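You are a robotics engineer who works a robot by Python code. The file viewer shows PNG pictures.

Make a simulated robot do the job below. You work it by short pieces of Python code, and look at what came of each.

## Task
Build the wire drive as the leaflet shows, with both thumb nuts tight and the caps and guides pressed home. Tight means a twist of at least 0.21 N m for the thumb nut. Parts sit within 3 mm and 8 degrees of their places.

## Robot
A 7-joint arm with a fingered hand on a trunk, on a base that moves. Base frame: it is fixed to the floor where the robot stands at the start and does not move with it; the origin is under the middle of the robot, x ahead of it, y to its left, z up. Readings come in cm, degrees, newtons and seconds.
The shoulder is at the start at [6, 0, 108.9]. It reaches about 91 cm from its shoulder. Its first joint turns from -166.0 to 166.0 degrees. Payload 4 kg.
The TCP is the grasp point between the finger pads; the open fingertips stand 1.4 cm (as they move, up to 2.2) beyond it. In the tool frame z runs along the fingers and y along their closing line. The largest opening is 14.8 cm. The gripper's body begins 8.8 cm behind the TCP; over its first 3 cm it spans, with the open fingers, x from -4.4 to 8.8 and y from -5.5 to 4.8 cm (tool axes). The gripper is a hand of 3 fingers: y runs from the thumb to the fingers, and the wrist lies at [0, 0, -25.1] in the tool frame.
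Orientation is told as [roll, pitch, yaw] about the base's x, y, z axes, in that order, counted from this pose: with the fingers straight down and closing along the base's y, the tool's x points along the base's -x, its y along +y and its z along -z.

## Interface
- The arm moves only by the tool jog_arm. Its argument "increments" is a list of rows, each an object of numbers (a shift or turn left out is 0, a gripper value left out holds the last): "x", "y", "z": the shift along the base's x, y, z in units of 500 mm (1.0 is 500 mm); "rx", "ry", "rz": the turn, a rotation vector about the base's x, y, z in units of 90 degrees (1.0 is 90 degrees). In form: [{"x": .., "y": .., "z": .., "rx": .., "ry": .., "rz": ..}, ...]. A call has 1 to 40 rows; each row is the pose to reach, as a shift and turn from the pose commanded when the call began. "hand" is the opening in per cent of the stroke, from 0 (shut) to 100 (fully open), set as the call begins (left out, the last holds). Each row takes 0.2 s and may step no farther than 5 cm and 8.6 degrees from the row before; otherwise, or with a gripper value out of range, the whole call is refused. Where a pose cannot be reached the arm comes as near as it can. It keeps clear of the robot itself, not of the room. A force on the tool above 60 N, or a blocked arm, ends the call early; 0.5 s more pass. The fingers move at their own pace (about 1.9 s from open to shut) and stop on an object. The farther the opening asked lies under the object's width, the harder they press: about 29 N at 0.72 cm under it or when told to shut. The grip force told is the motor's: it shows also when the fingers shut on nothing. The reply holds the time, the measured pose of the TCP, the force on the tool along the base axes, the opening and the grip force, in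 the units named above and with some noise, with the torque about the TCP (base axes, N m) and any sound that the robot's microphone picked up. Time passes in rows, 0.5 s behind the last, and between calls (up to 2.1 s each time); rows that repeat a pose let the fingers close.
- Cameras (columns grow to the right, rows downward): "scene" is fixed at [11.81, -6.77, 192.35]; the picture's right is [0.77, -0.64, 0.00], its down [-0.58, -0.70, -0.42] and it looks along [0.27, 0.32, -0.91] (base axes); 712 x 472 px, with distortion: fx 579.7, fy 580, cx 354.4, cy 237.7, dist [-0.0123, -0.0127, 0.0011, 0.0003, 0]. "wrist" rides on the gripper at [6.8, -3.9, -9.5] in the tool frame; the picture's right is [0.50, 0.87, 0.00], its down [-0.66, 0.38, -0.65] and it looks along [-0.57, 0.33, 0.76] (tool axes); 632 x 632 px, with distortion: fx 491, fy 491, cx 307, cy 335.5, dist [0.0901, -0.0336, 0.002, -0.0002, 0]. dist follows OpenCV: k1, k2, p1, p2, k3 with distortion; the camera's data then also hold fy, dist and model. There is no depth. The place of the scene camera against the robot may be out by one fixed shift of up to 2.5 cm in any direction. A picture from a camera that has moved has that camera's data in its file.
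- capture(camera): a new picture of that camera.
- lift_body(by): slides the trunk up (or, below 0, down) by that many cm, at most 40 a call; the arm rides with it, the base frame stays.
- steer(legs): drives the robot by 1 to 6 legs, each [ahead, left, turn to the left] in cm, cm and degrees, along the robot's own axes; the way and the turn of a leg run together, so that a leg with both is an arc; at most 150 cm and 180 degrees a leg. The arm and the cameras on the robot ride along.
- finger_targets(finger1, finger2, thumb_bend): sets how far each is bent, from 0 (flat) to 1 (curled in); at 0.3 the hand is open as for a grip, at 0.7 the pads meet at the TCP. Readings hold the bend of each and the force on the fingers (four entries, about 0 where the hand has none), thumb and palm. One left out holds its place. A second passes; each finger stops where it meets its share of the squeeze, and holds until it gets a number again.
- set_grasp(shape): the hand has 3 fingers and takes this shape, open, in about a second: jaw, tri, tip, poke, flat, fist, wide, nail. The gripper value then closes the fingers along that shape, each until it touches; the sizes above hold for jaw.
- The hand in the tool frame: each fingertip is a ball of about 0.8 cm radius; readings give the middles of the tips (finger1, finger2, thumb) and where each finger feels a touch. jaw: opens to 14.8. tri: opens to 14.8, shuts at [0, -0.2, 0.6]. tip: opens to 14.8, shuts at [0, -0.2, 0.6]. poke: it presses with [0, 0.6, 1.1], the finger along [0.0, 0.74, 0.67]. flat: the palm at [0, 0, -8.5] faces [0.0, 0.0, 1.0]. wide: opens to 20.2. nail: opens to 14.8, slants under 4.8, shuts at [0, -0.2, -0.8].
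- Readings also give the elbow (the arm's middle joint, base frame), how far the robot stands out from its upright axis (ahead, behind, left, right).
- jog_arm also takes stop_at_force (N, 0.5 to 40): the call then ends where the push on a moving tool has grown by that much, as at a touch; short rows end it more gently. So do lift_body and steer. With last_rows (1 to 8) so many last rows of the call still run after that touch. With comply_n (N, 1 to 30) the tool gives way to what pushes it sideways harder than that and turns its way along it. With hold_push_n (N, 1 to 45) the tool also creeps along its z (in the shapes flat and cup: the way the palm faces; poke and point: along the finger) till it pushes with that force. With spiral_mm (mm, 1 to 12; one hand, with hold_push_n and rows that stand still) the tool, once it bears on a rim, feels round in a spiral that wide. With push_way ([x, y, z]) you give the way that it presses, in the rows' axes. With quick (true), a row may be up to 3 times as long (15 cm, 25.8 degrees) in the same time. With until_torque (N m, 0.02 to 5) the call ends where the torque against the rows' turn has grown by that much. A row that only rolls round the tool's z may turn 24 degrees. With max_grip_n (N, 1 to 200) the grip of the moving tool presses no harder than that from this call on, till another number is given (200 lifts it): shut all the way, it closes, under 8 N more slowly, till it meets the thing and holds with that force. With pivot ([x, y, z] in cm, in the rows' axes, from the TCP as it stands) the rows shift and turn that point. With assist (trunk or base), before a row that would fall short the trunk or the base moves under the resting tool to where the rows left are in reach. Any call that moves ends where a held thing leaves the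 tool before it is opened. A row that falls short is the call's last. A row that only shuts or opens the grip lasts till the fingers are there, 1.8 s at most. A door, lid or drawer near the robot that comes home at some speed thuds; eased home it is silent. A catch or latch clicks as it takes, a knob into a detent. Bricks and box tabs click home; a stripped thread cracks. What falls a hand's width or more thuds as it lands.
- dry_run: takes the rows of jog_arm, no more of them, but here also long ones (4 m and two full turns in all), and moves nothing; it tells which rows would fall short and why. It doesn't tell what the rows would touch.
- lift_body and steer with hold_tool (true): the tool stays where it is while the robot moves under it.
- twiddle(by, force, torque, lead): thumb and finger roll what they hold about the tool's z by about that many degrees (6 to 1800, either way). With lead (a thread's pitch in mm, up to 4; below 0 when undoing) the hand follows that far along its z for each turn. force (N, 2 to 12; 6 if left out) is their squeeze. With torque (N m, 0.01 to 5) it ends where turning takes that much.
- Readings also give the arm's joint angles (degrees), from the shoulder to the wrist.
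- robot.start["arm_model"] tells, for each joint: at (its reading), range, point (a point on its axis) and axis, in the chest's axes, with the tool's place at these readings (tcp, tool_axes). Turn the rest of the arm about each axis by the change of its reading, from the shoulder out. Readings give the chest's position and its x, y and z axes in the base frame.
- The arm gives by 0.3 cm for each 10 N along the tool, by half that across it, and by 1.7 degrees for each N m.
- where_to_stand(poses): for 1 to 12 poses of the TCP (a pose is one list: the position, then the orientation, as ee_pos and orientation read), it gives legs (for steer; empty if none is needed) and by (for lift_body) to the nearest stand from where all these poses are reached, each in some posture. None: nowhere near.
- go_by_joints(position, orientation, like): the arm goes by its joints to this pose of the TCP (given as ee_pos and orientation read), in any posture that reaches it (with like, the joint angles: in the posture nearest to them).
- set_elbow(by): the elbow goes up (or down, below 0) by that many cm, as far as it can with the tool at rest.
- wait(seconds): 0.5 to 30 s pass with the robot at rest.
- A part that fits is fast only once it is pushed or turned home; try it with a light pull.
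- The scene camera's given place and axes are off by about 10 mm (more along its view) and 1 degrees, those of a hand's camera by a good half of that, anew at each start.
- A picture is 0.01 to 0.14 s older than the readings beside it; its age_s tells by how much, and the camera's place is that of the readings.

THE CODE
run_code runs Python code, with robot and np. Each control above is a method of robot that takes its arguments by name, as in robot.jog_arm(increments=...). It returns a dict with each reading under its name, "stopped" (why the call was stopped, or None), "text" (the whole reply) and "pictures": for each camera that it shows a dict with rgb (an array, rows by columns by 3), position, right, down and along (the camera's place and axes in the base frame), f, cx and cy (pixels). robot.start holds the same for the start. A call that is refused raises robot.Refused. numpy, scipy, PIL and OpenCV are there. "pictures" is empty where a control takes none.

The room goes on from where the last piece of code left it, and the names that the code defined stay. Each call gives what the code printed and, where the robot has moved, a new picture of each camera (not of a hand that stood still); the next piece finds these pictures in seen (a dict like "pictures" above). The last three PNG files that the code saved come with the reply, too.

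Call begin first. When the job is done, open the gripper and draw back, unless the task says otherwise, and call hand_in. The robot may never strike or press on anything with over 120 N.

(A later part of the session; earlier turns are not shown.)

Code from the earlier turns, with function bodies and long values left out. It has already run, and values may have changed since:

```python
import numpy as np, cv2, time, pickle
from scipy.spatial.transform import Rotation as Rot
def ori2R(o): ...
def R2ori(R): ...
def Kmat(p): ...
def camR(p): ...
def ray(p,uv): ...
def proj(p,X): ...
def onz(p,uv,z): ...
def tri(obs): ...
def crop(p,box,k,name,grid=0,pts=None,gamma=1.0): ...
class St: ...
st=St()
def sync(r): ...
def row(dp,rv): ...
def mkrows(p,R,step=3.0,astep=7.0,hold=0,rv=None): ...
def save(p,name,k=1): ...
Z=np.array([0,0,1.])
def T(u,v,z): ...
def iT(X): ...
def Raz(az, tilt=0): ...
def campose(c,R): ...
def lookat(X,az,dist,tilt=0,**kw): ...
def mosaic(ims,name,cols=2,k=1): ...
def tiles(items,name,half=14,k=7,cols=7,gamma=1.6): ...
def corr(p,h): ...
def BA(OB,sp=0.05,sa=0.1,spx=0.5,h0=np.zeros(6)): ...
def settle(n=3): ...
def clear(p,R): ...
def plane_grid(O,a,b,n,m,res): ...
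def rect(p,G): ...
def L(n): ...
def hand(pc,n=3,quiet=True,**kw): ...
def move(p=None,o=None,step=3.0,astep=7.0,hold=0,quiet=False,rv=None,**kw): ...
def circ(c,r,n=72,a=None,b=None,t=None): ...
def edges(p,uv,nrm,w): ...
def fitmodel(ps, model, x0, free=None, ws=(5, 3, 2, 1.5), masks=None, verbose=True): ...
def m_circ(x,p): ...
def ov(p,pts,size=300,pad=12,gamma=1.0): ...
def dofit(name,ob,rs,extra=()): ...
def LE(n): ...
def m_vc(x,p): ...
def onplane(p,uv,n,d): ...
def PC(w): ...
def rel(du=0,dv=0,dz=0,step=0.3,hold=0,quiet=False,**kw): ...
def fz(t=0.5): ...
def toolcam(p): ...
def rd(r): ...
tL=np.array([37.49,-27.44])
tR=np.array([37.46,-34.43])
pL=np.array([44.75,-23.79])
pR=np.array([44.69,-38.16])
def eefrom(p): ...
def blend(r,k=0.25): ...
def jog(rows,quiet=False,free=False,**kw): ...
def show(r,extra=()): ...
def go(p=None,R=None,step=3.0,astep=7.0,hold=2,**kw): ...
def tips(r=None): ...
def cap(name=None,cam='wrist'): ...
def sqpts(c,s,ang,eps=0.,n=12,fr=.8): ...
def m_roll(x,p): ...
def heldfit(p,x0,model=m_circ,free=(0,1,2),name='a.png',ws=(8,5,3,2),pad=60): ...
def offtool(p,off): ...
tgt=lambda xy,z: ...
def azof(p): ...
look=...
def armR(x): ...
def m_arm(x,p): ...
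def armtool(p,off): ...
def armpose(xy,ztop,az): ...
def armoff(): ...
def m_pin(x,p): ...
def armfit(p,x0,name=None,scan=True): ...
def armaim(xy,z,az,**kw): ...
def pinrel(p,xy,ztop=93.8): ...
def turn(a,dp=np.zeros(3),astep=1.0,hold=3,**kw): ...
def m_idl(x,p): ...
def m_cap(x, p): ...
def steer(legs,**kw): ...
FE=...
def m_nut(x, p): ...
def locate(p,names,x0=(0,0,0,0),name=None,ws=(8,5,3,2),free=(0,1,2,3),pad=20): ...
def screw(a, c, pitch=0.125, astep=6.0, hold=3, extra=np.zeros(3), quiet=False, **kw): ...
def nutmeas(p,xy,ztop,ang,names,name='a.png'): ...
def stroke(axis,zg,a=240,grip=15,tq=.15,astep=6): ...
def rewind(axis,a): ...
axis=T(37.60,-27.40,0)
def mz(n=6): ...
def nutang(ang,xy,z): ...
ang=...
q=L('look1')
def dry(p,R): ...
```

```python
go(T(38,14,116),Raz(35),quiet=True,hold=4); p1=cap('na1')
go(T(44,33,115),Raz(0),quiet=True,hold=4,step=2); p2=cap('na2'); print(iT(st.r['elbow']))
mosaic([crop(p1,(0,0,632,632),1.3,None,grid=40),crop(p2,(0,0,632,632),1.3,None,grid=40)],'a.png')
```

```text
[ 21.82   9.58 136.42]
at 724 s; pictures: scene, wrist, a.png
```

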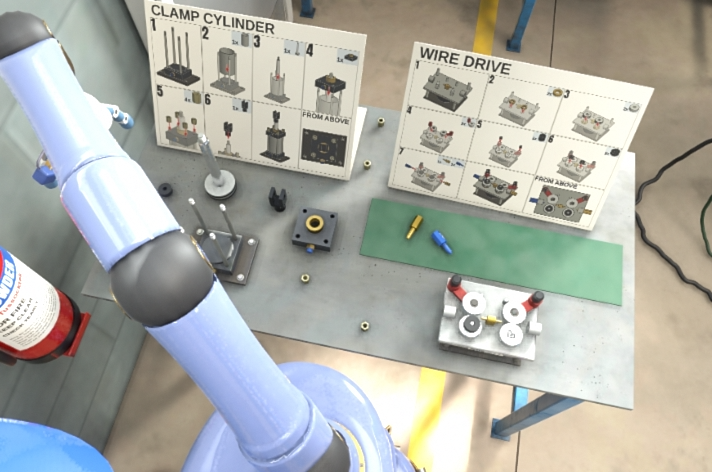

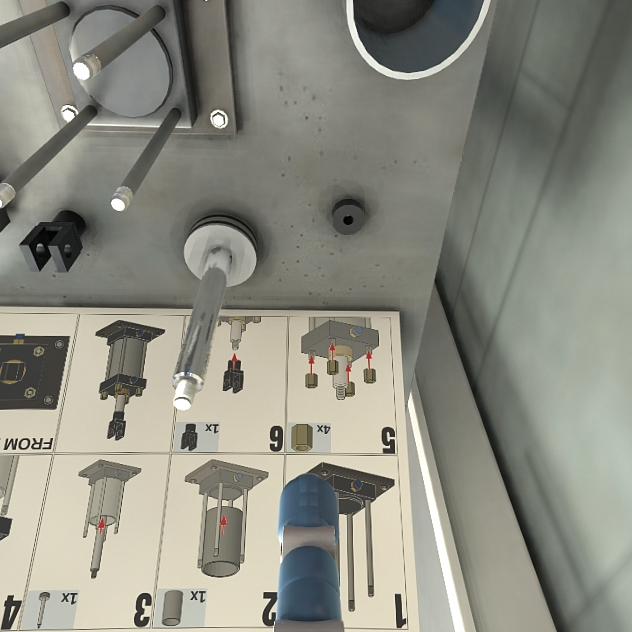

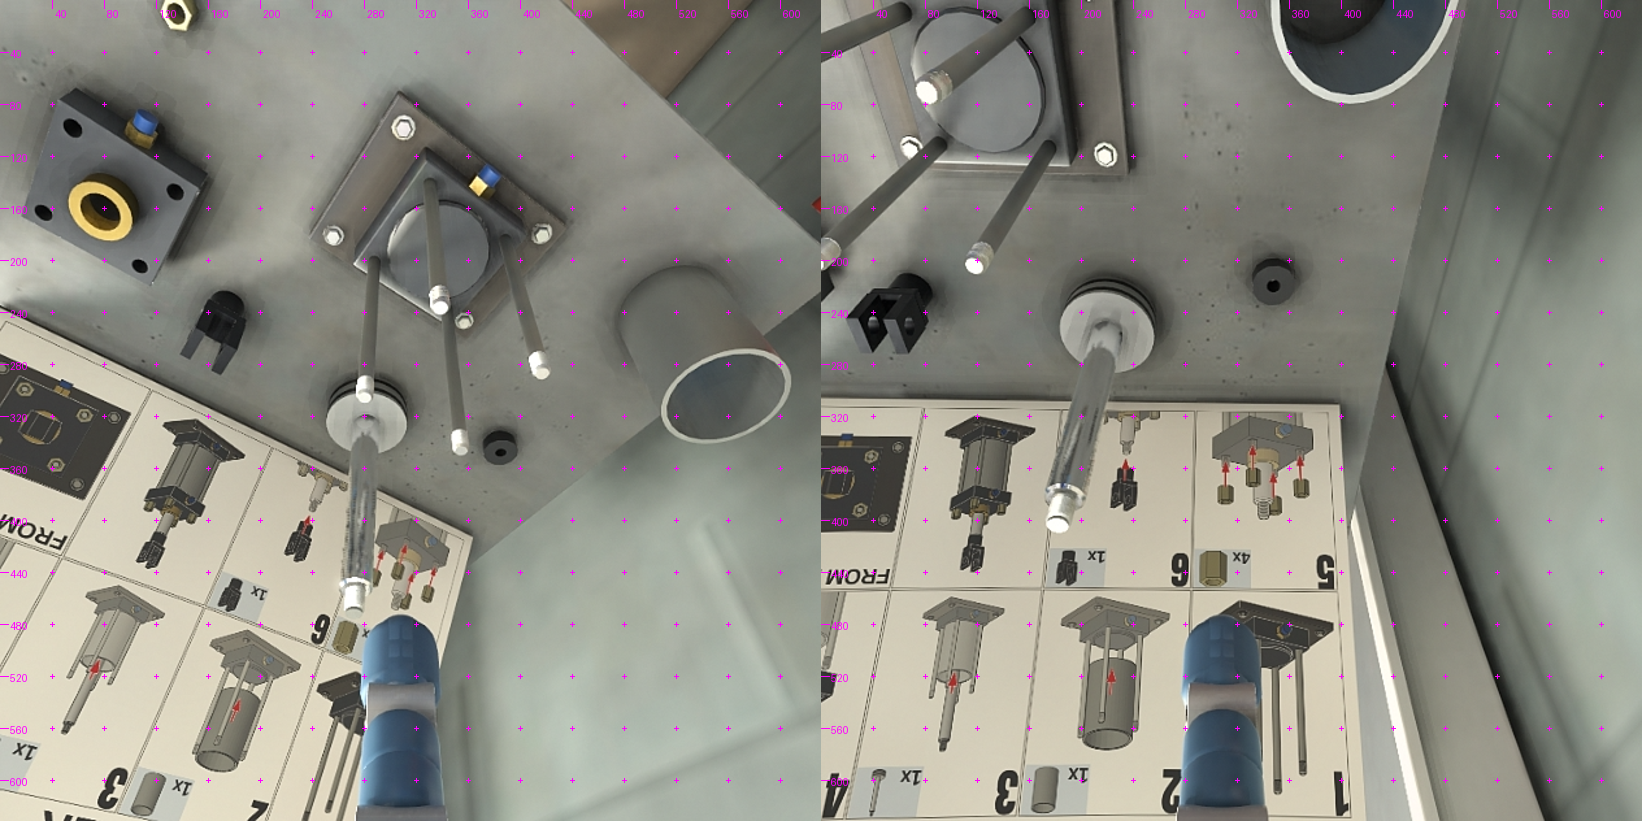

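```python
for n,a,b in [('nutA',(385,347.5),(348,219.5)),('pistontop',(272,467),(182,404)),('rodBL',(354,345),(118,204)),('rodFL',(416,285),(81,71)),('leafBL',(364,412),(400,312))]:
    X,e=tri([(p1,a),(p2,b)]); print(n,iT(X),e)
for z in (95,97,99): print('tube',iT(onz(p1,(559,304),z)),iT(onz(p2,(408,80),z)))
X,e=tri([(p1,(385,347.5)),(p2,(348,219.5))]); nA=iT(X)
```

```text
nutA [55.65 36.14 86.5 ] [0.1, 0.1]
pistontop [ 58.97  25.26 103.73] [0.242, 0.242]
rodBL [ 47.05  23.75 101.84] [0.104, 0.104]
rodFL [ 41.45  23.73 101.84] [0.117, 0.117]
leafBL [66.26 42.06 85.16] [0.189, 0.189]
tube [39.45 37.83 95.  ] [43.33 37.99 95.  ]
tube [38.93 35.93 97.  ] [42.85 37.63 97.  ]
tube [38.4  34.03 99.  ] [42.36 37.27 99.  ]
at 724 s; pictures: none, as the robot has not moved
```

```python
go(T(50,36.1,112),Raz(-20),hand=PC(3.8),quiet=True,hold=5,step=1.5)
go(T(*nA[:2],106),Raz(-20),quiet=True,hold=0,step=1.2)
r=go(T(*nA[:2],89.5),Raz(-20),step=.7,stop_at_force=4,hold=3); print(r['joint angles'],iT(r['elbow']))
p=cap('na3')
def nutscan(p,x0,name='a.png'):
    e=iT(p['ee']); best=None
    for da in (-12,-6,0,6,12):
        x=np.array(x0,float); x[:3]+=e; x[5]+=da
        x=fitmodel([p],m_nut,x,free=(0,1,2,5),ws=(10,6,3,2),verbose=False)
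        A,B=m_nut(x,p); uv=proj(p,A); t=proj(p,B)-uv; t/=np.linalg.norm(t,axis=1)[:,None]; n=np.stack([t[:,1],-t[:,0]],-1)
        ed,ok=edges(p,uv,n,2); sc=np.sum(ok&(np.linalg.norm(ed-uv,axis=1)<.5))
        if best is None or sc>best[0]: best=(sc,x)
    x=best[1].copy(); ov(p,m_nut(x,p)[0],700,60,gamma=.7).save(name); print(x,best[0]); x[:3]-=e; print(x[:3]); return x
off=nutscan(p,[0,0,-3.1,1.37,.44,-20,1.12,0,0])
```

```text
t=735.4 uvz=[55.53 36.06 89.49] cmd=[55.62 36.12 89.5 ] ori=[0.1, -0.2, -11.6] Fm=[ 0.03 -0.02 -0.29] M=[-0.01 -0.02  0.01] w=3.86 gf=0.0 stop=None
[-46.4, 60.5, -8.9, 50.4, 8.1, 69.5, -0.5] [ 31.59  15.6  122.34]
[ 55.8   36.24  86.45   1.37   0.44 -25.35   1.12   0.     0.  ] 139
[ 0.2   0.02 -3.15]
at 735 s; pictures: scene, wrist, a.png
```

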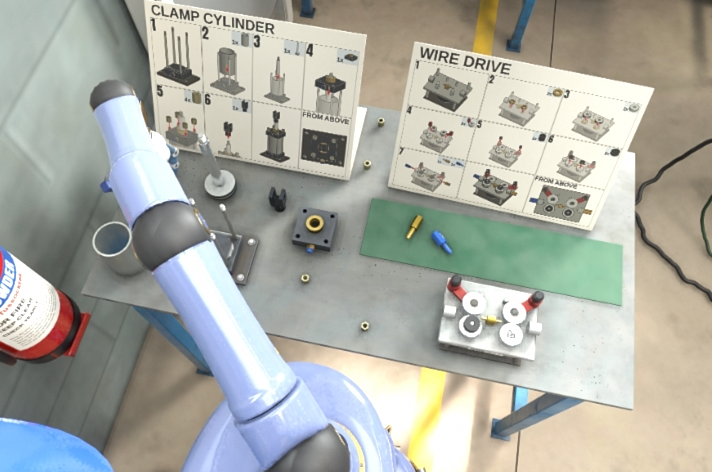

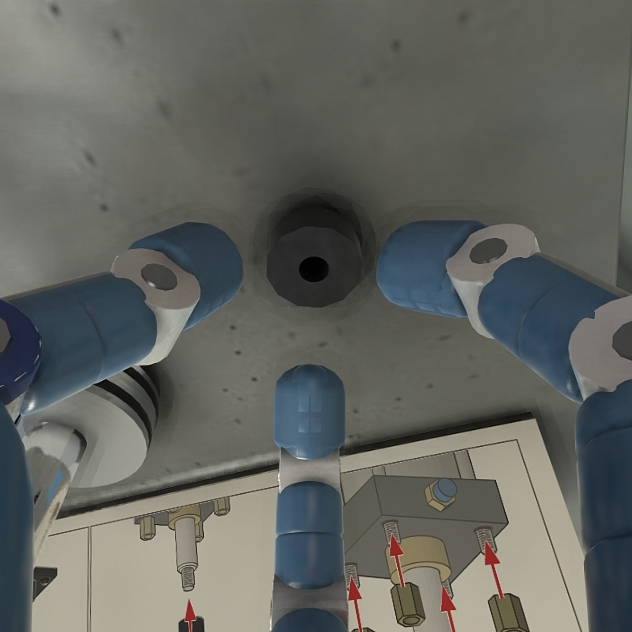

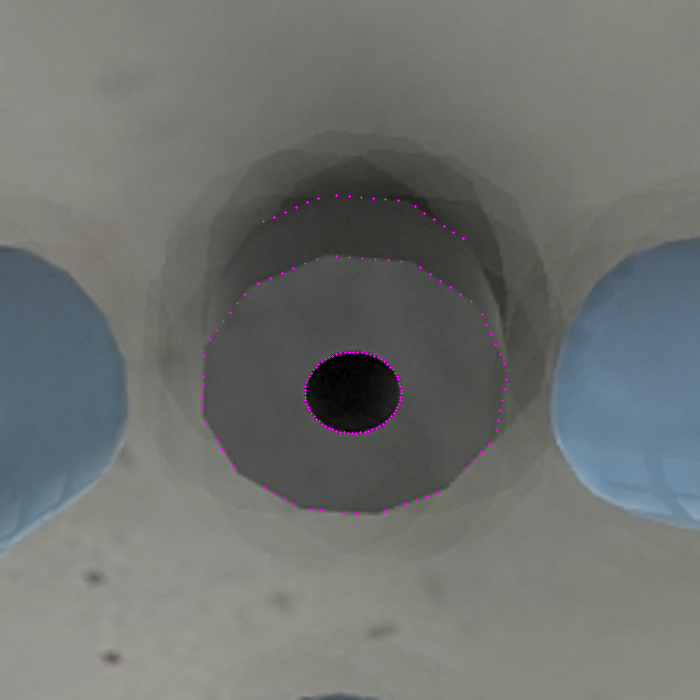

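```python
c=st.p+T(off[0],off[1],0)
r=move(np.array([c[0],c[1],86.9]),Raz(-25.3),step=.3,hold=1,stop_at_force=2.5)
r=rel(dz=-.7,step=.05,stop_at_force=2.2); tips()
rel(dz=.08,hold=1,quiet=True)
r=hand(0,n=8,max_grip_n=12,quiet=False); tips()
r=rel(dz=1.5,step=.3,hold=2); tips()
p=cap('na4'); off=heldfit(p,[0,0,-.15,1.37,.44,-25.3,1.12,0,0],m_nut,free=(0,1,2,5,7,8))
ot=offtool(p,off); nrel=off[5]-azof(p)
assert abs(off[2]+.15)<.25
rel(dz=18,step=.8,quiet=True,stop_at_force=5)
go(T(50,34,112),step=1.2,quiet=True,hold=0)
go(T(40,-6,112),Raz(0),step=2.5)
```

```text
t=737.6 uvz=[55.73 36.15 86.83] cmd=[55.81 36.14 86.9 ] ori=[-0.2, 0.3, -16.4] F=[-0.08  0.06  0.  ] M=[-0.01  0.01 -0.01] w=3.86 gf=0.1 stop=None
t=740.9 uvz=[55.9  36.22 86.41] cmd=[55.81 36.14 86.41] ori=[-0.2, 0.3, -16.4] F=[-0.94 -0.53  0.8 ] M=[-0.    0.01 -0.02] w=3.86 gf=0.1 stop=stopped in row 14: the force on the tool changed by as much as was asked
   tips [[2.27, 1.33, 0.67], [-2.34, 1.28, 0.61], [0.06, -2.69, 0.57]] ff [0.5, 0.6, 0.1, 0.1, 0.0, 0.0] touch [[2.01, 1.69, 1.48], [-2.19, 1.38, 1.54], None]
t=744.0 uvz=[55.86 36.24 86.61] cmd=[55.81 36.14 86.49] ori=[-0.2, 0.3, -16.4] Fm=[-0.   -0.05  0.54] M=[ 0.02 -0.    0.  ] w=2.36 gf=11.8 stop=None
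   tips [[1.7, 1.05, 0.54], [-1.58, 0.94, 0.56], [-0.03, -1.9, 0.49]] ff [11.0, 10.8, 0.0, 0.0, 10.8, 0.0] touch [[1.35, 0.72, 0.5], [-1.16, 0.6, 0.59], [-0.01, -1.31, 0.43]]
t=745.5 uvz=[55.85 36.11 88.05] cmd=[55.81 36.14 87.99] ori=[-0.2, 0.3, -16.4] Fm=[-0.05  0.26  0.13] M=[ 0.03 -0.03 -0.02] w=2.36 gf=11.9 stop=None
   tips [[1.7, 1.05, 0.54], [-1.58, 0.94, 0.56], [-0.03, -1.9, 0.49]] ff [11.1, 10.8, 0.0, 0.1, 10.7, 0.0] touch [[1.26, 0.72, 0.46], [-1.12, 0.59, 0.61], [-0.05, -1.28, 0.44]]
   fit [ 55.97  36.28  87.9    1.37   0.44 -25.28   1.12   0.54  -0.3 ] med res 0.04 n 160
  offset from TCP (uvz) [ 0.05  0.02 -0.06] cam az -24.89
t=759.1 uvz=[ 39.89  -6.06 111.96] cmd=[ 39.97  -6.02 111.99] ori=[0.2, 0.2, 8.8] Fm=[ 0.11 -0.63 -0.18] M=[-0.    0.01  0.01] w=2.34 gf=12.0 stop=None
at 759 s; pictures: scene, wrist, a.png
```

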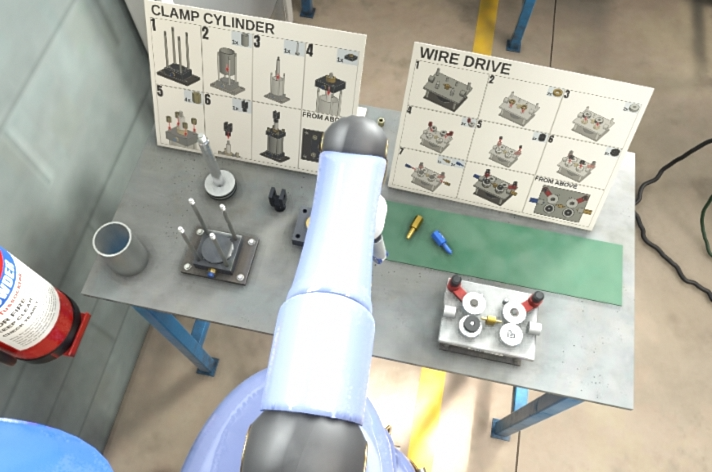

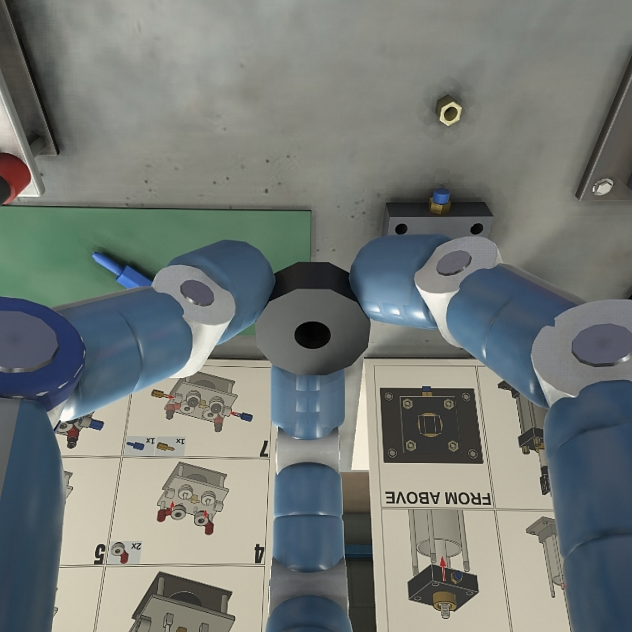

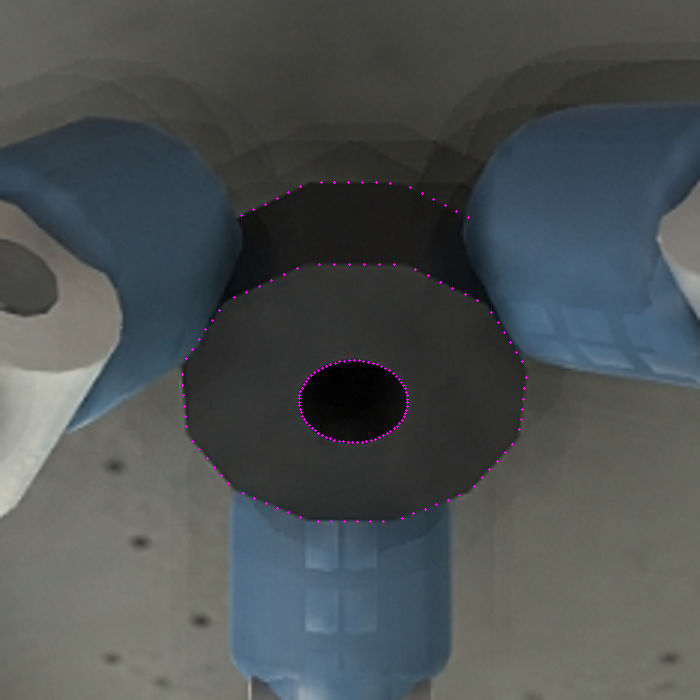

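```python
steer([[-10,-21.5,0]])
FE['cL']=(*pL,95.21,.6);FE['cR']=(*pR,95.21,.6)
R=Raz(55); o=R@ot
r=go(tgt(tR,103),R,step=2); print(r['joint angles'],r.get("joints allow a turn about the tool's z of"))
r=go(tgt(tR,99.2),R,step=.7,hold=4,stop_at_force=3)
p=cap('na5'); off=heldfit(p,[*iT(o),1.37,.44,nrel+55,1.12,0,0],m_nut,free=(0,1,2,5,7,8),name=None)
true=locate(p,['tR','rR','cL'],name='a.png',free=(0,1,2)); d=tR-true[:2]-(off[:2]-1.4*np.radians(off[7:9])); print(d)
x=fitmodel([p],m_circ,FE['tR'],free=[0,1]); print('stud rel',x[:2]-iT(p['ee'])[:2],iT(p['ee']))
```

```text
t=761.2 uvz=[ 29.96 -27.34 112.1 ] cmd=[ 29.96 -27.34 112.1 ] ori=[0.3, 0.2, 8.6] F=[-0.06 -0.08 -0.4 ] M=[-0.04  0.01  0.  ] w=2.34 gf=11.8 stop=None
base uv [ -6.45 -27.89] heading 0.1
t=763.4 uvz=[ 37.48 -34.51 102.91] cmd=[ 37.47 -34.49 102.98] ori=[-0.1, -0.2, 63.8] Fm=[ 0.71 -0.13 -0.25] M=[-0.03 -0.02  0.02] w=2.34 gf=12.3 stop=None
[-18.1, 10.5, -31.7, 112.5, 6.6, 58.7, -131.6] [360.0, -40.0]
t=765.8 uvz=[ 37.47 -34.47  99.28] cmd=[ 37.47 -34.48  99.22] ori=[0.1, 0.3, 63.7] Fm=[ 0.02 -0.42  0.05] M=[ 0.02 -0.    0.  ] w=2.35 gf=12.0 stop=None
   fit [ 37.31 -34.36  99.14   1.37   0.44  55.84   1.12  -0.11  -0.41] med res 0.04 n 160
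  offset from TCP (uvz) [-0.04  0.05 -0.06] cam az 55.11
   fit [-0.06 -0.09  0.22  0.  ] med res 0.47 n 67
  TCP in drive frame [ 37.41 -34.33  98.98] cmd [ 37.47 -34.48  99.22] diff [-0.06  0.15 -0.24]
[ 0.09 -0.16]
   fit [ 37.46 -34.39  94.82   0.3 ] med res 0.11 n 69
stud rel [0.11 0.02] [ 37.35 -34.41  99.21]
at 766 s; pictures: scene, wrist, a.png
```

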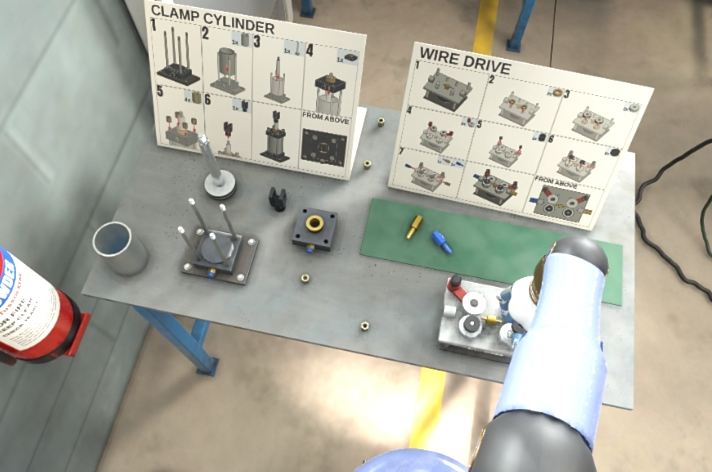

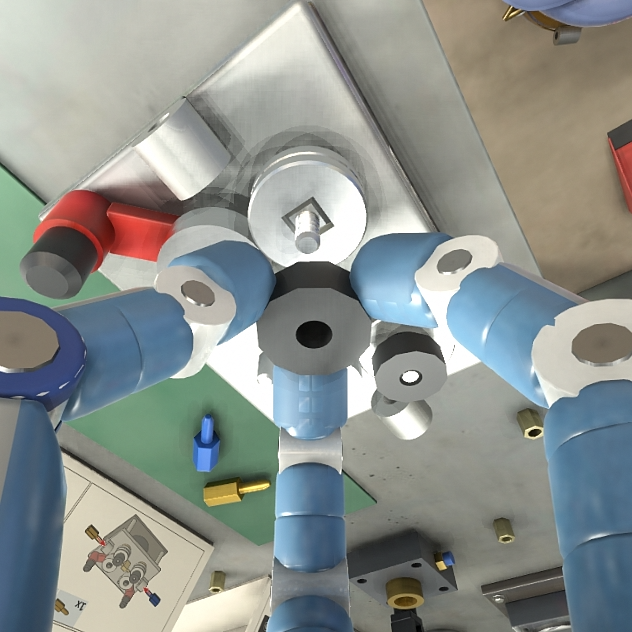

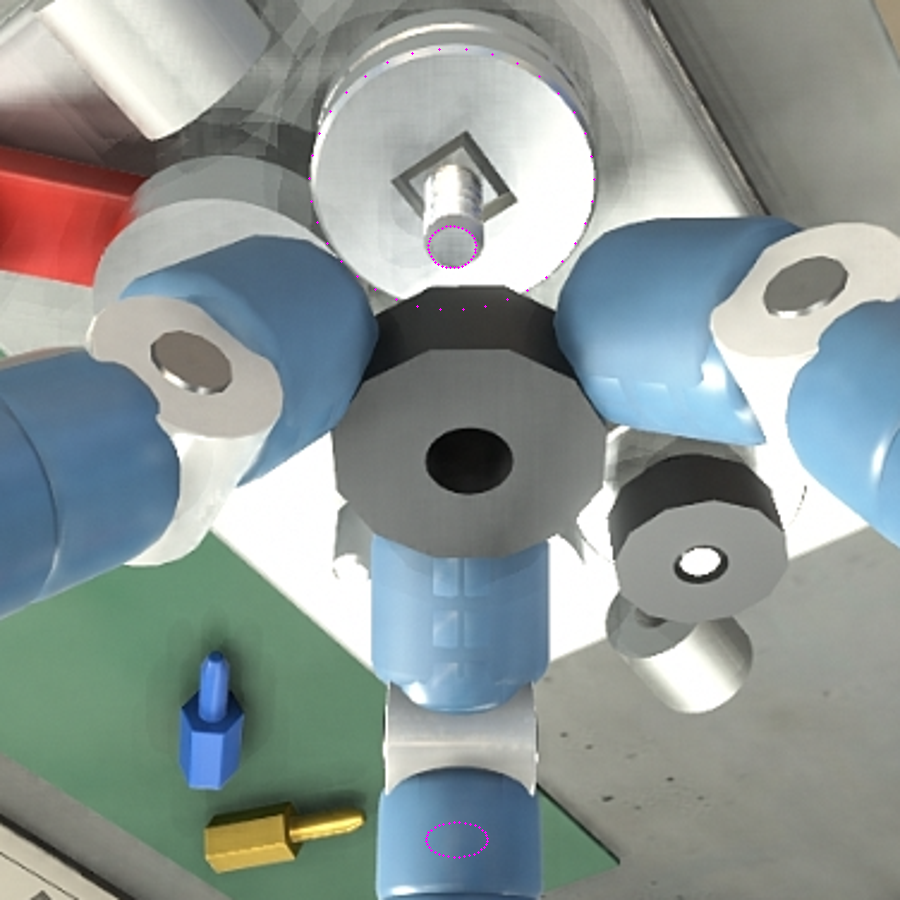

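```python
true=locate(p,['tR','rR','cR','tL'],name='a.png',free=(0,1,2)); d=tR-true[:2]-(off[:2]-1.4*np.radians(off[7:9])); print(d)
assert np.linalg.norm(d)<.3
rel(d[0],d[1],-2.4,step=.3,hold=2,stop_at_force=3)
r=rel(dz=-1.7,step=.06,stop_at_force=3); tips(); print(fz())
p=cap('na6'); off=heldfit(p,off,m_nut,free=(0,1,2,5,7,8),name='b.png')
```

```text
fit [-0.    0.03  0.02  0.  ] med res 0.31 n 133
  TCP in drive frame [ 37.35 -34.44  99.19] cmd [ 37.47 -34.48  99.22] diff [-0.12  0.04 -0.03]
[ 0.15 -0.05]
t=768.2 uvz=[ 37.76 -34.51  96.71] cmd=[ 37.62 -34.52  96.82] ori=[0.1, 0.3, 63.8] Fm=[-0.27 -0.23 -0.7 ] M=[-0.02  0.01 -0.03] w=2.35 gf=12.2 stop=None
t=771.1 uvz=[ 37.68 -34.55  96.16] cmd=[ 37.62 -34.52  96.16] ori=[0.1, 0.3, 63.7] F=[-0.5   0.66  1.4 ] M=[ 0.03 -0.01  0.02] w=2.35 gf=12.0 stop=stopped in row 12: the force on the tool changed by as much as was asked
   tips [[1.77, 0.98, 0.59], [-1.54, 0.91, 0.63], [0.02, -1.83, 0.43]] ff [11.1, 11.7, 0.1, 0.0, 10.5, 0.0] touch [[1.25, 0.83, 0.67], [-1.07, 0.56, 0.59], [0.02, -1.32, 0.52]]
[0.36 1.14 0.85]
   fit [ 37.58 -34.46  96.27   1.37   0.44  53.87   1.12  -0.04  -1.04] med res 0.05 n 159
  offset from TCP (uvz) [-0.02  0.12 -0.06] cam az 55.2
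at 772 s; pictures: scene, wrist, a.png, b.png
```

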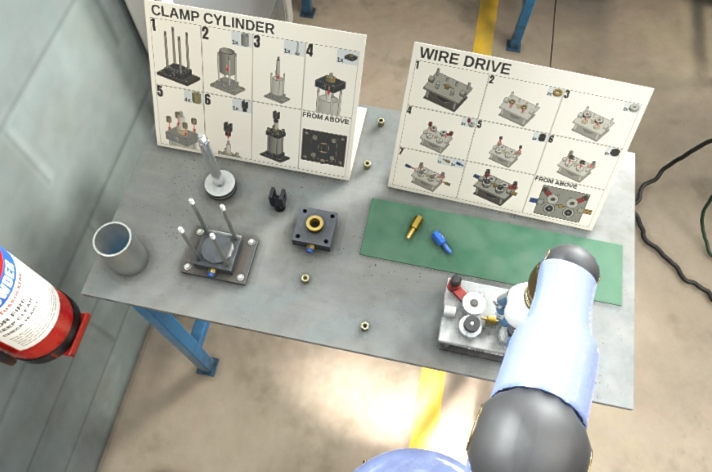

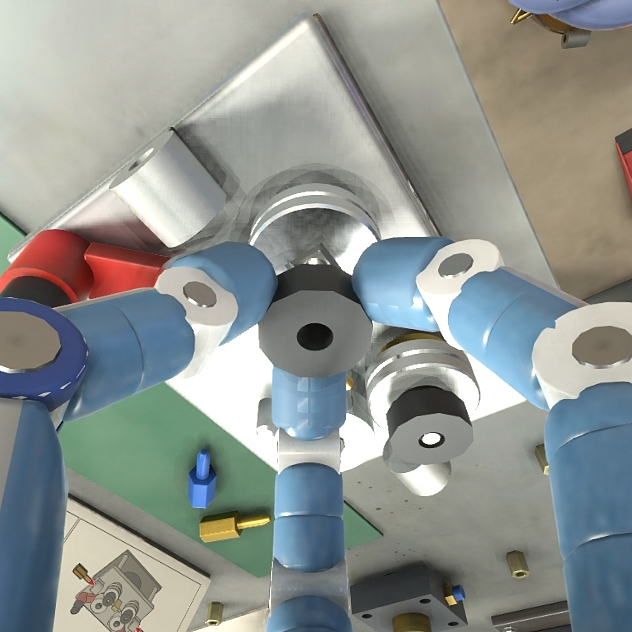

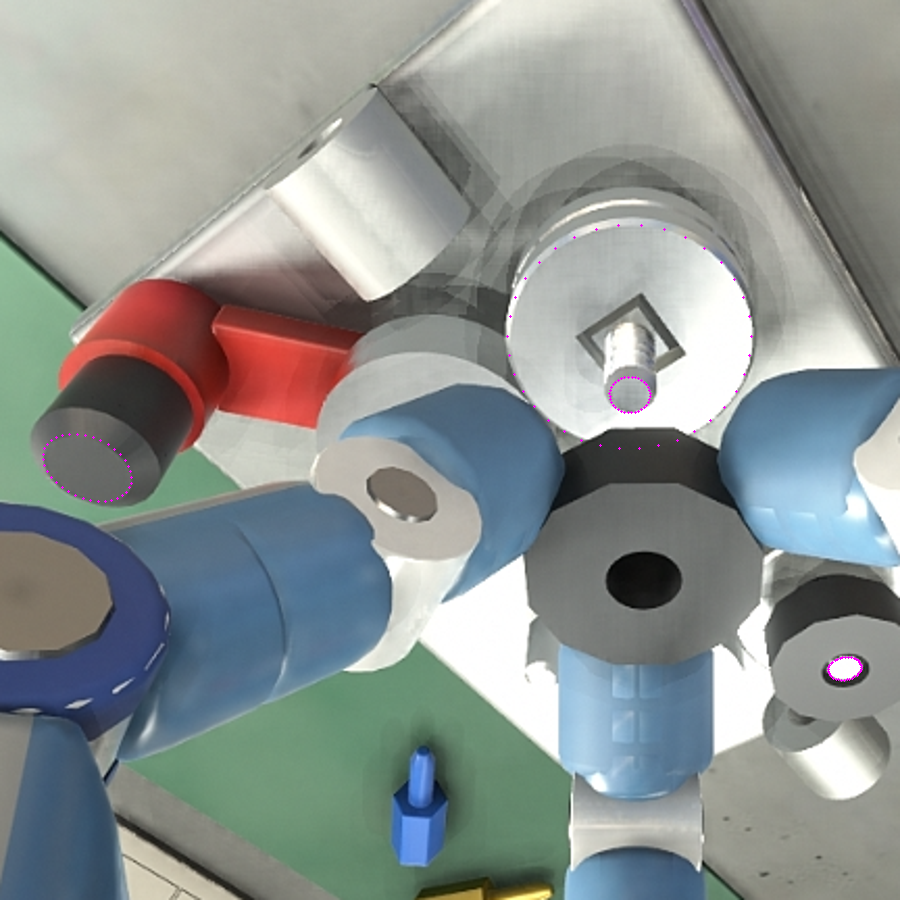

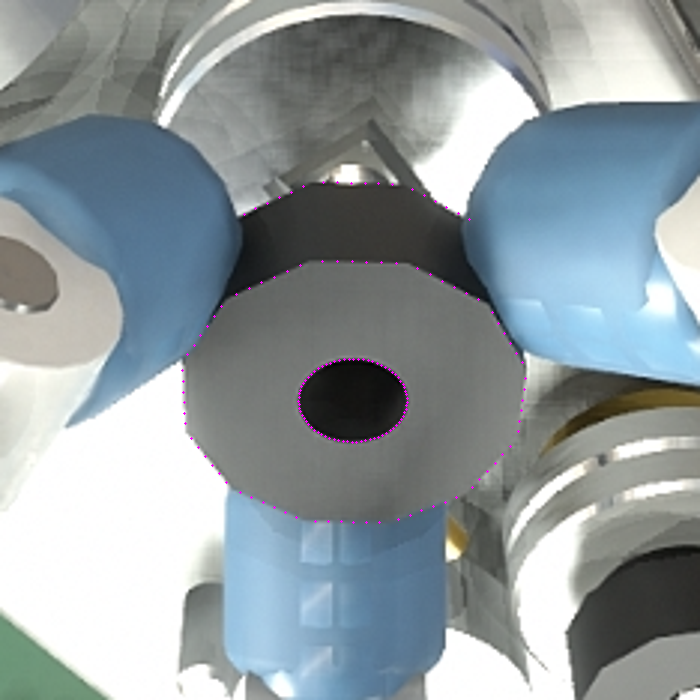

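```python
rel(0,.08,.03,hold=3)
r=rel(dz=-1.0,step=.05,stop_at_force=3); tips(); print(fz())
p=cap('na6'); off=heldfit(p,off,m_nut,free=(0,1,2,5,7,8),name='b.png')
```

```text
t=772.6 uvz=[ 37.54 -34.63  96.22] cmd=[ 37.62 -34.44  96.19] ori=[0.1, 0.2, 63.7] Fm=[0.53 0.96 0.41] M=[ 0.01  0.02 -0.01] w=2.34 gf=12.1 stop=None
t=776.8 uvz=[ 37.65 -34.46  95.24] cmd=[ 37.62 -34.44  95.19] ori=[0.1, 0.3, 63.7] F=[-0.13  1.12  0.  ] M=[0.   0.02 0.01] w=2.24 gf=11.6 stop=None
   tips [[1.77, 0.98, 0.59], [-1.47, 0.94, 0.62], [0.02, -1.83, 0.43]] ff [11.0, 11.4, 0.0, 0.0, 10.3, 0.1] touch [[1.3, 0.74, 0.57], [-1.15, 0.7, 0.59], [-0.02, -1.33, 0.56]]
[-0.16  0.96  0.57]
   fit [ 37.54 -34.45  95.41   1.37   0.44  55.21   1.12   0.    -0.31] med res 0.04 n 161
  offset from TCP (uvz) [-0.05  0.1  -0.07] cam az 55.14
at 777 s; pictures: scene, wrist, b.png
```

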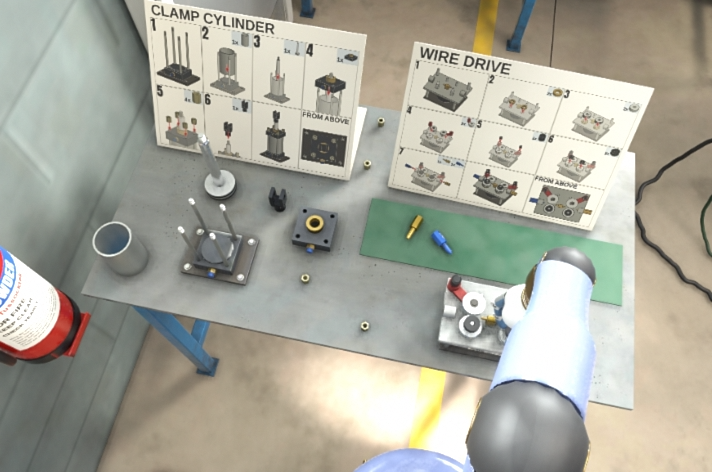

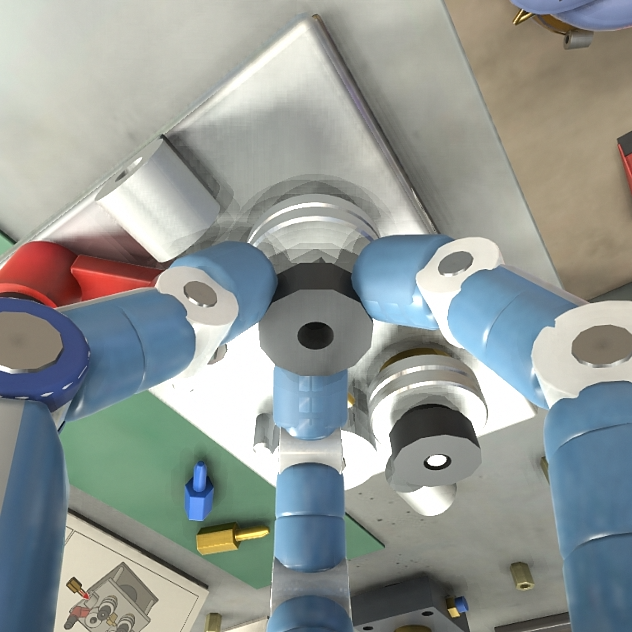

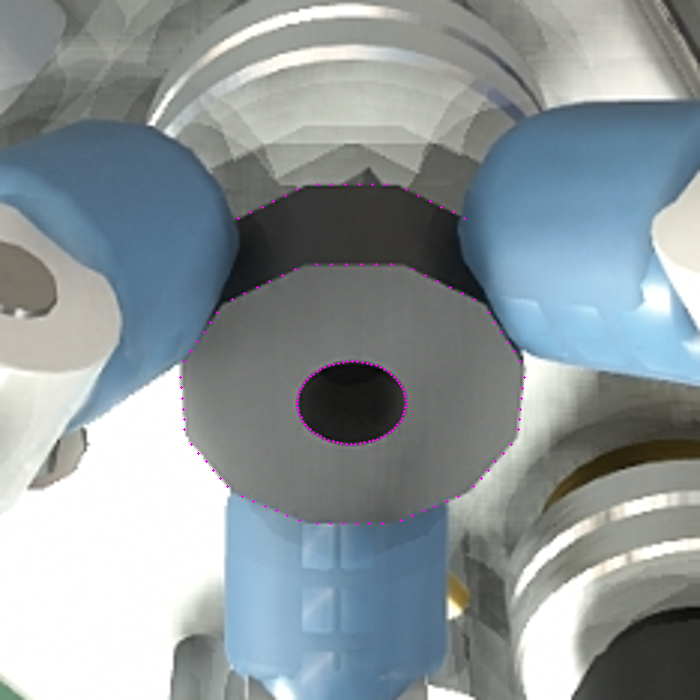

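```python
r=rel(0,.03,-.1,step=.03,hold=4)
f=iT(r['mean force'])
if f[2]<1.5: r=rel(0,0,-.1,step=.03,hold=4); f=iT(r['mean force'])
assert f[2]>1.5
axis=st.p+T(-.05,.08,0); print(iT(axis))
for i in range(4):
    r=screw(60,axis,until_torque=.15)
    f=iT(r.get('mean force',r['ft_force']))
    if r['stopped'] or np.linalg.norm(f)>7: break
print(r['joint angles'],iT(r['elbow'])); tips()
```

```text
t=779.1 uvz=[ 37.59 -34.45  95.2 ] cmd=[ 37.62 -34.41  95.09] ori=[0.1, 0.2, 63.8] Fm=[1.63 1.22 2.66] M=[-0.01 -0.01  0.03] w=2.34 gf=12.0 stop=None
[ 37.57 -34.33  95.09]
t=781.8 uvz=[ 37.53 -34.45  95.2 ] cmd=[ 37.53 -34.42  95.07] ori=[0.0, -0.1, 3.5] Fm=[ 0.53 -1.13  1.8 ] M=[-0.01 -0.02  0.03] w=2.35 gf=11.9 stop=None
t=784.5 uvz=[ 37.45 -34.53  95.12] cmd=[ 37.48 -34.34  95.05] ori=[0.2, -0.2, -56.5] Fm=[ 0.12 -3.02  3.68] M=[-0.03  0.03  0.08] w=2.32 gf=12.2 stop=None
t=787.2 uvz=[ 37.45 -34.36  95.19] cmd=[ 37.52 -34.25  95.03] ori=[0.3, 0.2, -116.4] Fm=[-3.13 -3.31  0.99] M=[-0.04  0.03  0.02] w=2.41 gf=11.9 stop=None
t=789.9 uvz=[ 37.55 -34.25  95.23] cmd=[ 37.62 -34.25  95.01] ori=[0.2, -0.1, -176.4] Fm=[-2.72 -0.23  1.89] M=[-0.03  0.01 -0.03] w=2.31 gf=11.8 stop=None
[-50.2, 44.4, -79.9, 118.3, 50.2, 63.5, 71.1] [ 17.63 -11.76 132.64]
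   tips [[1.74, 1.01, 0.55], [-1.61, 0.95, 0.56], [0.02, -1.83, 0.43]] ff [10.7, 12.4, 0.1, 0.0, 9.9, 0.0] touch [[1.28, 0.75, 0.54], [-1.12, 0.72, 0.62], [0.09, -1.21, 0.47]]
at 790 s; pictures: scene, wrist
```

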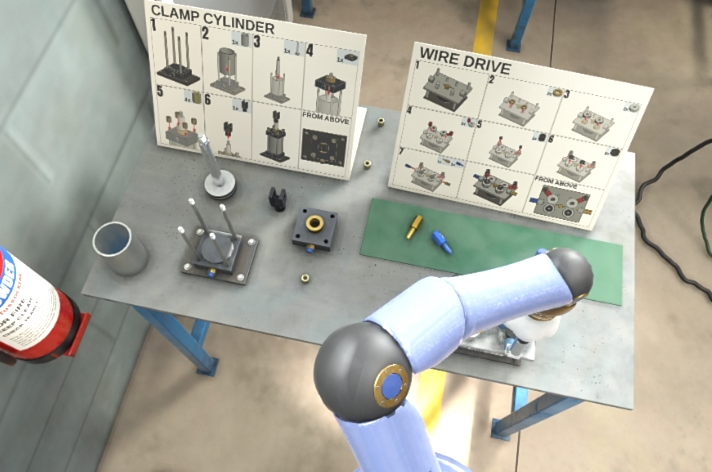

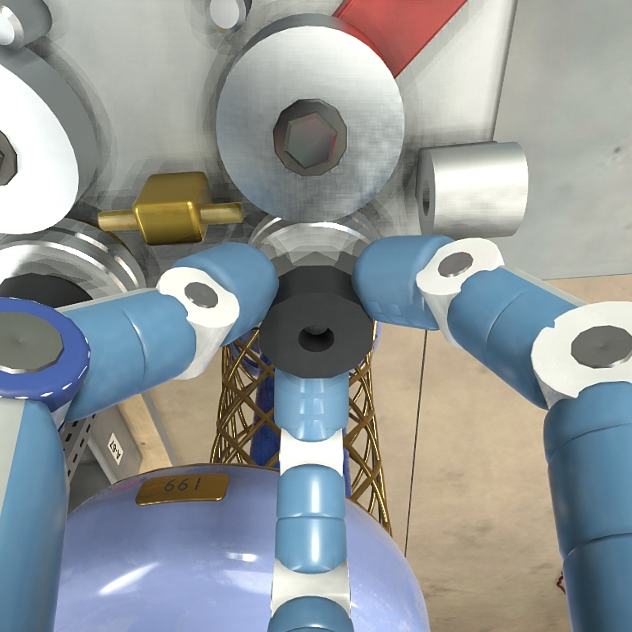

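```python
axis=T(37.545,-34.36,0)
def screw(a,c,pitch=.125,astep=6.,hold=3,extra=np.zeros(3),quiet=False,**kw):
    n=max(1,int(np.ceil(abs(a)/astep))); rows=[]; rr=st.p-c; rr[2]=0; p0=st.p.copy(); Rs=st.R.copy()
    for i in range(1,n+1):
        t=-a*i/n; Rz=Rot.from_rotvec([0,0,t],degrees=True).as_matrix()
        rows.append(row(Rz@rr-rr+Z*pitch*t/360+extra*i/n,[0,0,t]))
    r=jog(rows+[rows[-1]]*hold,quiet=2,**kw)
    if r['stopped']:
        t=Rot.from_matrix(ori2R(r['orientation'])@Rs.T).as_rotvec(degrees=True)[2]
        if a>0 and t>10: t-=360
        Rz=Rot.from_rotvec([0,0,t],degrees=True).as_matrix()
        st.p=p0+Rz@rr-rr+Z*pitch*t/360; st.R=Rz@Rs
    if not quiet or r['stopped']: show(r)
    return r
st.p[2]+=0
rewind(axis,240); p=cap('na7'); rl,ang,true=nutmeas(p,tR,95.15,55,['rR','cR','tL']); zg=iT(st.p)[2]+rl[2]+.15; print('next grip z',zg)
for i in range(4):
    dz_=((ang-azof(p)+15)%30-15)
    if abs(dz_)>1: screw(-dz_,axis,pitch=0,quiet=True)
    r=stroke(axis,max(zg,94.82),240,astep=6.5,grip=18)
    if r['stopped']: break
    rewind(axis,240); p=cap('na7'); rl,ang,true=nutmeas(p,tR,zg-.2,ang,['rR','cR','tL']); zg=iT(st.p)[2]+rl[2]+.15; print('next grip z',zg)
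```

```text
fit [ 0.07 -0.18  0.17  0.  ] med res 0.08 n 54
  TCP in drive frame [ 37.52 -34.22  95.16] cmd [ 37.54 -34.36  95.16] diff [-0.03  0.14 -0.  ]
  nut top in drive frame [ 37.58 -34.18  95.07] rel TCP [ 0.06  0.04 -0.08] flat angle 55.8 score 152
next grip z 95.22420664420866
  F at grip [-0.29  0.29  0.1 ] end F [-1.55 -0.85  0.13] M [-0.02  0.02  0.04] z 95.26 az 175.2 stop None None
   fit [ 0.04 -0.03  0.17  0.  ] med res 0.09 n 55
  TCP in drive frame [ 37.5  -34.42  95.37] cmd [ 37.54 -34.36  95.29] diff [-0.05 -0.06  0.08]
  nut top in drive frame [ 37.52 -34.34  95.09] rel TCP [ 0.02  0.07 -0.28] flat angle 56.8 score 156
next grip z 95.15775357834481
  F at grip [ 0.16 -0.92  0.12] end F [-0.84 -0.16  0.01] M [0.   0.   0.07] z 95.23 az 176.5 stop None None
   fit [0.   0.02 0.05 0.  ] med res 0.1 n 56
  TCP in drive frame [ 37.49 -34.43  95.33] cmd [ 37.54 -34.36  95.22] diff [-0.06 -0.07  0.11]
  nut top in drive frame [ 37.52 -34.34  95.02] rel TCP [ 0.03  0.08 -0.32] flat angle 57.3 score 153
next grip z 95.05696234963644
  F at grip [-0.17  0.35  0.26] end F [-1.75  1.68  0.28] M [-0.03  0.02  0.02] z 95.11 az 176.6 stop None None
   fit [-0.03 -0.04 -0.06  0.  ] med res 0.07 n 55
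  TCP in drive frame [ 37.47 -34.43  95.21] cmd [ 37.54 -34.36  95.12] diff [-0.08 -0.07  0.08]
  nut top in drive frame [ 37.52 -34.34  94.93] rel TCP [ 0.05  0.09 -0.27] flat angle 57.8 score 152
next grip z 94.9999118025548
  F at grip [-0.07 -0.7   0.11] end F [-1.01 -0.37 -0.31] M [-0.02  0.    0.02] z 94.96 az 176.6 stop None None
   fit [ 0.1   0.01 -0.1   0.  ] med res 0.12 n 55
  TCP in drive frame [ 37.48 -34.32  95.15] cmd [ 37.54 -34.36  95.07] diff [-0.06  0.04  0.08]
  nut top in drive frame [ 37.52 -34.34  94.85] rel TCP [ 0.04 -0.02 -0.3 ] flat angle 58.4 score 143
next grip z 94.9166598479476
at 866 s; pictures: scene, wrist, a.png
```

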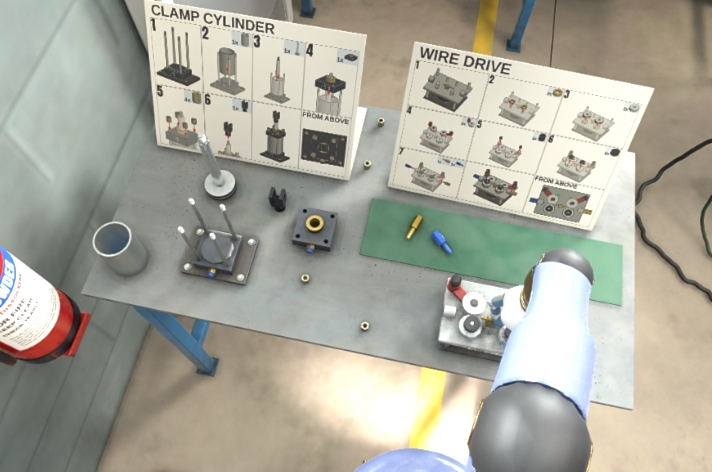

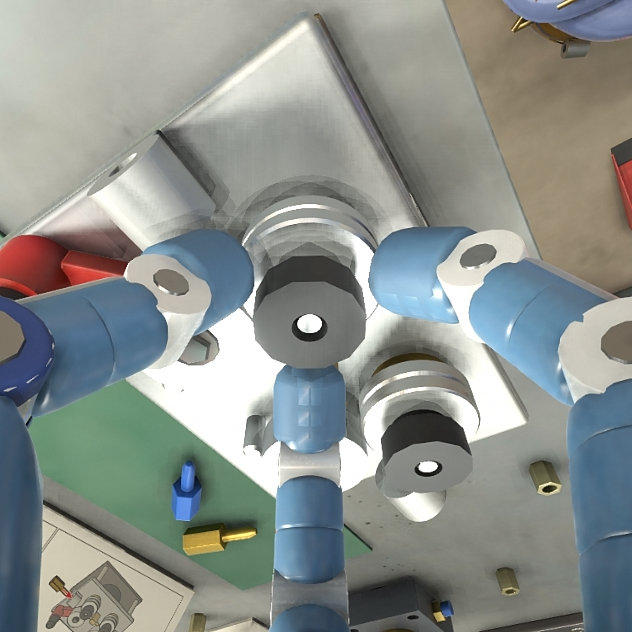

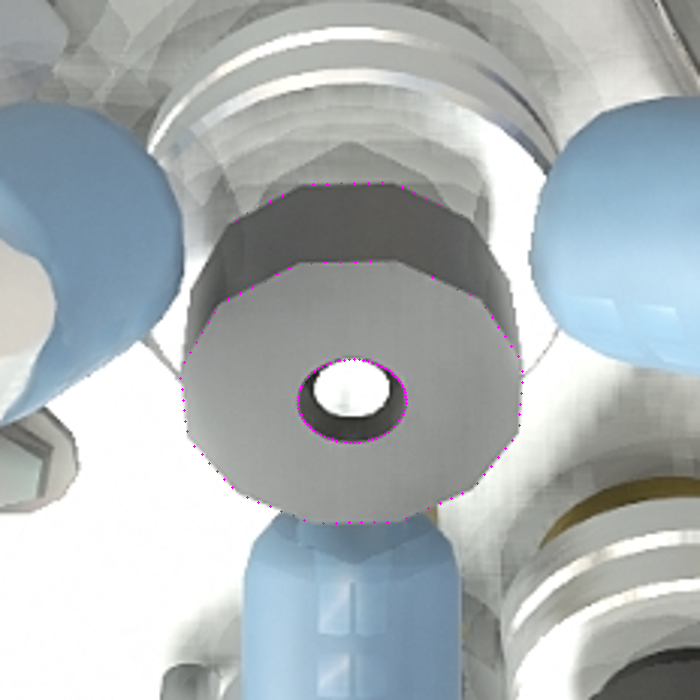

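```python
for i in range(3):
    dz_=((ang-azof(p)+15)%30-15)
    if abs(dz_)>1: screw(-dz_,axis,pitch=0,quiet=True)
    r=stroke(axis,max(zg,94.9),240,astep=6.5,grip=22)
    if r['stopped']: break
    m=mz(3); print('Mz',m)
    rewind(axis,240); p=cap('na7'); rl,ang,true=nutmeas(p,tR,zg-.2,ang,['rR','cR','tL']); zg=iT(st.p)[2]+rl[2]+.15; print('next grip z',zg)
assert r['stopped']
ang=nutang(azof(dict(ori=st.r['orientation']))+3,tR,94.82); print('nut angle',ang,mz(4))
for i in range(14):
    r=screw(3,axis,astep=1.5,hold=2,quiet=True,max_grip_n=29); m=mz(4); ang=nutang(ang-2,tR,94.82)
    print(i,'az',round(azof(dict(ori=r['orientation'])),1),'nut',round(ang,1),'Mz',round(m,3),'F',iT(st.r['mean force']),'gf',st.r['grip_force'],r.get('heard'))
    if m>=.29: break
tips()
```

```text
F at grip [-0.25 -0.28  0.15] end F [-0.93 -0.46  0.03] M [-0.04  0.06  0.06] z 94.81 az 178.1 stop None None
Mz 0.08333333333333333
   fit [-0.03 -0.08  0.07  0.  ] med res 0.05 n 55
  TCP in drive frame [ 37.45 -34.4   95.16] cmd [ 37.54 -34.36  94.98] diff [-0.09 -0.04  0.18]
  nut top in drive frame [ 37.53 -34.35  94.78] rel TCP [ 0.07  0.05 -0.38] flat angle 60.0 score 142
next grip z 94.75347908219464
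t=892.1 uvz=[ 37.6  -34.42  95.  ] cmd=[ 37.54 -34.36  94.88] ori=[0.3, 0.4, 20.8] F=[-0.78 -0.66 -0.2 ] M=[0.03 0.01 0.11] w=2.26 gf=21.8 stop=stopped in row 8: the torque grew by the amount asked
  F at grip [-0.08  0.11  0.31] end F [-0.78 -0.66 -0.2 ] M [0.03 0.01 0.11] z 95.0 az 12.2 stop stopped in row 8: the torque grew by the amount asked; the commanded pose is now None
nut angle 15.097499546252427 0.14
0 az 9.4 nut 12.9 Mz 0.18 F [-0.72 -0.68  0.3 ] gf 28.5 None
1 az 6.3 nut 9.6 Mz 0.205 F [-0.75 -0.65  0.5 ] gf 29.2 None
2 az 3.6 nut 6.9 Mz 0.197 F [-1.17 -1.1   0.31] gf 29.0 None
3 az 0.5 nut 4.4 Mz 0.205 F [-3.33 -1.51  0.06] gf 29.0 None
4 az -2.6 nut 1.9 Mz 0.213 F [-1.1  -0.85 -0.04] gf 28.5 None
5 az -5.7 nut -1.0 Mz 0.245 F [-0.72 -1.11 -0.07] gf 28.9 None
6 az -8.4 nut -4.0 Mz 0.24 F [-0.53 -0.05 -0.1 ] gf 29.1 None
7 az -11.3 nut -6.5 Mz 0.26 F [-0.45 -0.27  0.07] gf 29.1 None
8 az -14.3 nut -9.4 Mz 0.262 F [-0.77 -0.48  0.1 ] gf 29.1 None
9 az -17.4 nut -12.3 Mz 0.288 F [-0.89 -0.58  0.2 ] gf 29.0 None
10 az -20.1 nut -15.2 Mz 0.302 F [-0.33 -0.52 -0.03] gf 29.4 None
   tips [[1.58, 0.88, 0.54], [-1.5, 0.87, 0.45], [0.03, -1.87, 0.41]] ff [27.9, 28.4, 0.0, 0.2, 27.1, 0.0] touch [[1.15, 0.76, 0.46], [-1.23, 0.76, 0.6], [0.09, -1.37, 0.51]]
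at 930 s; pictures: scene, wrist, a.png
```

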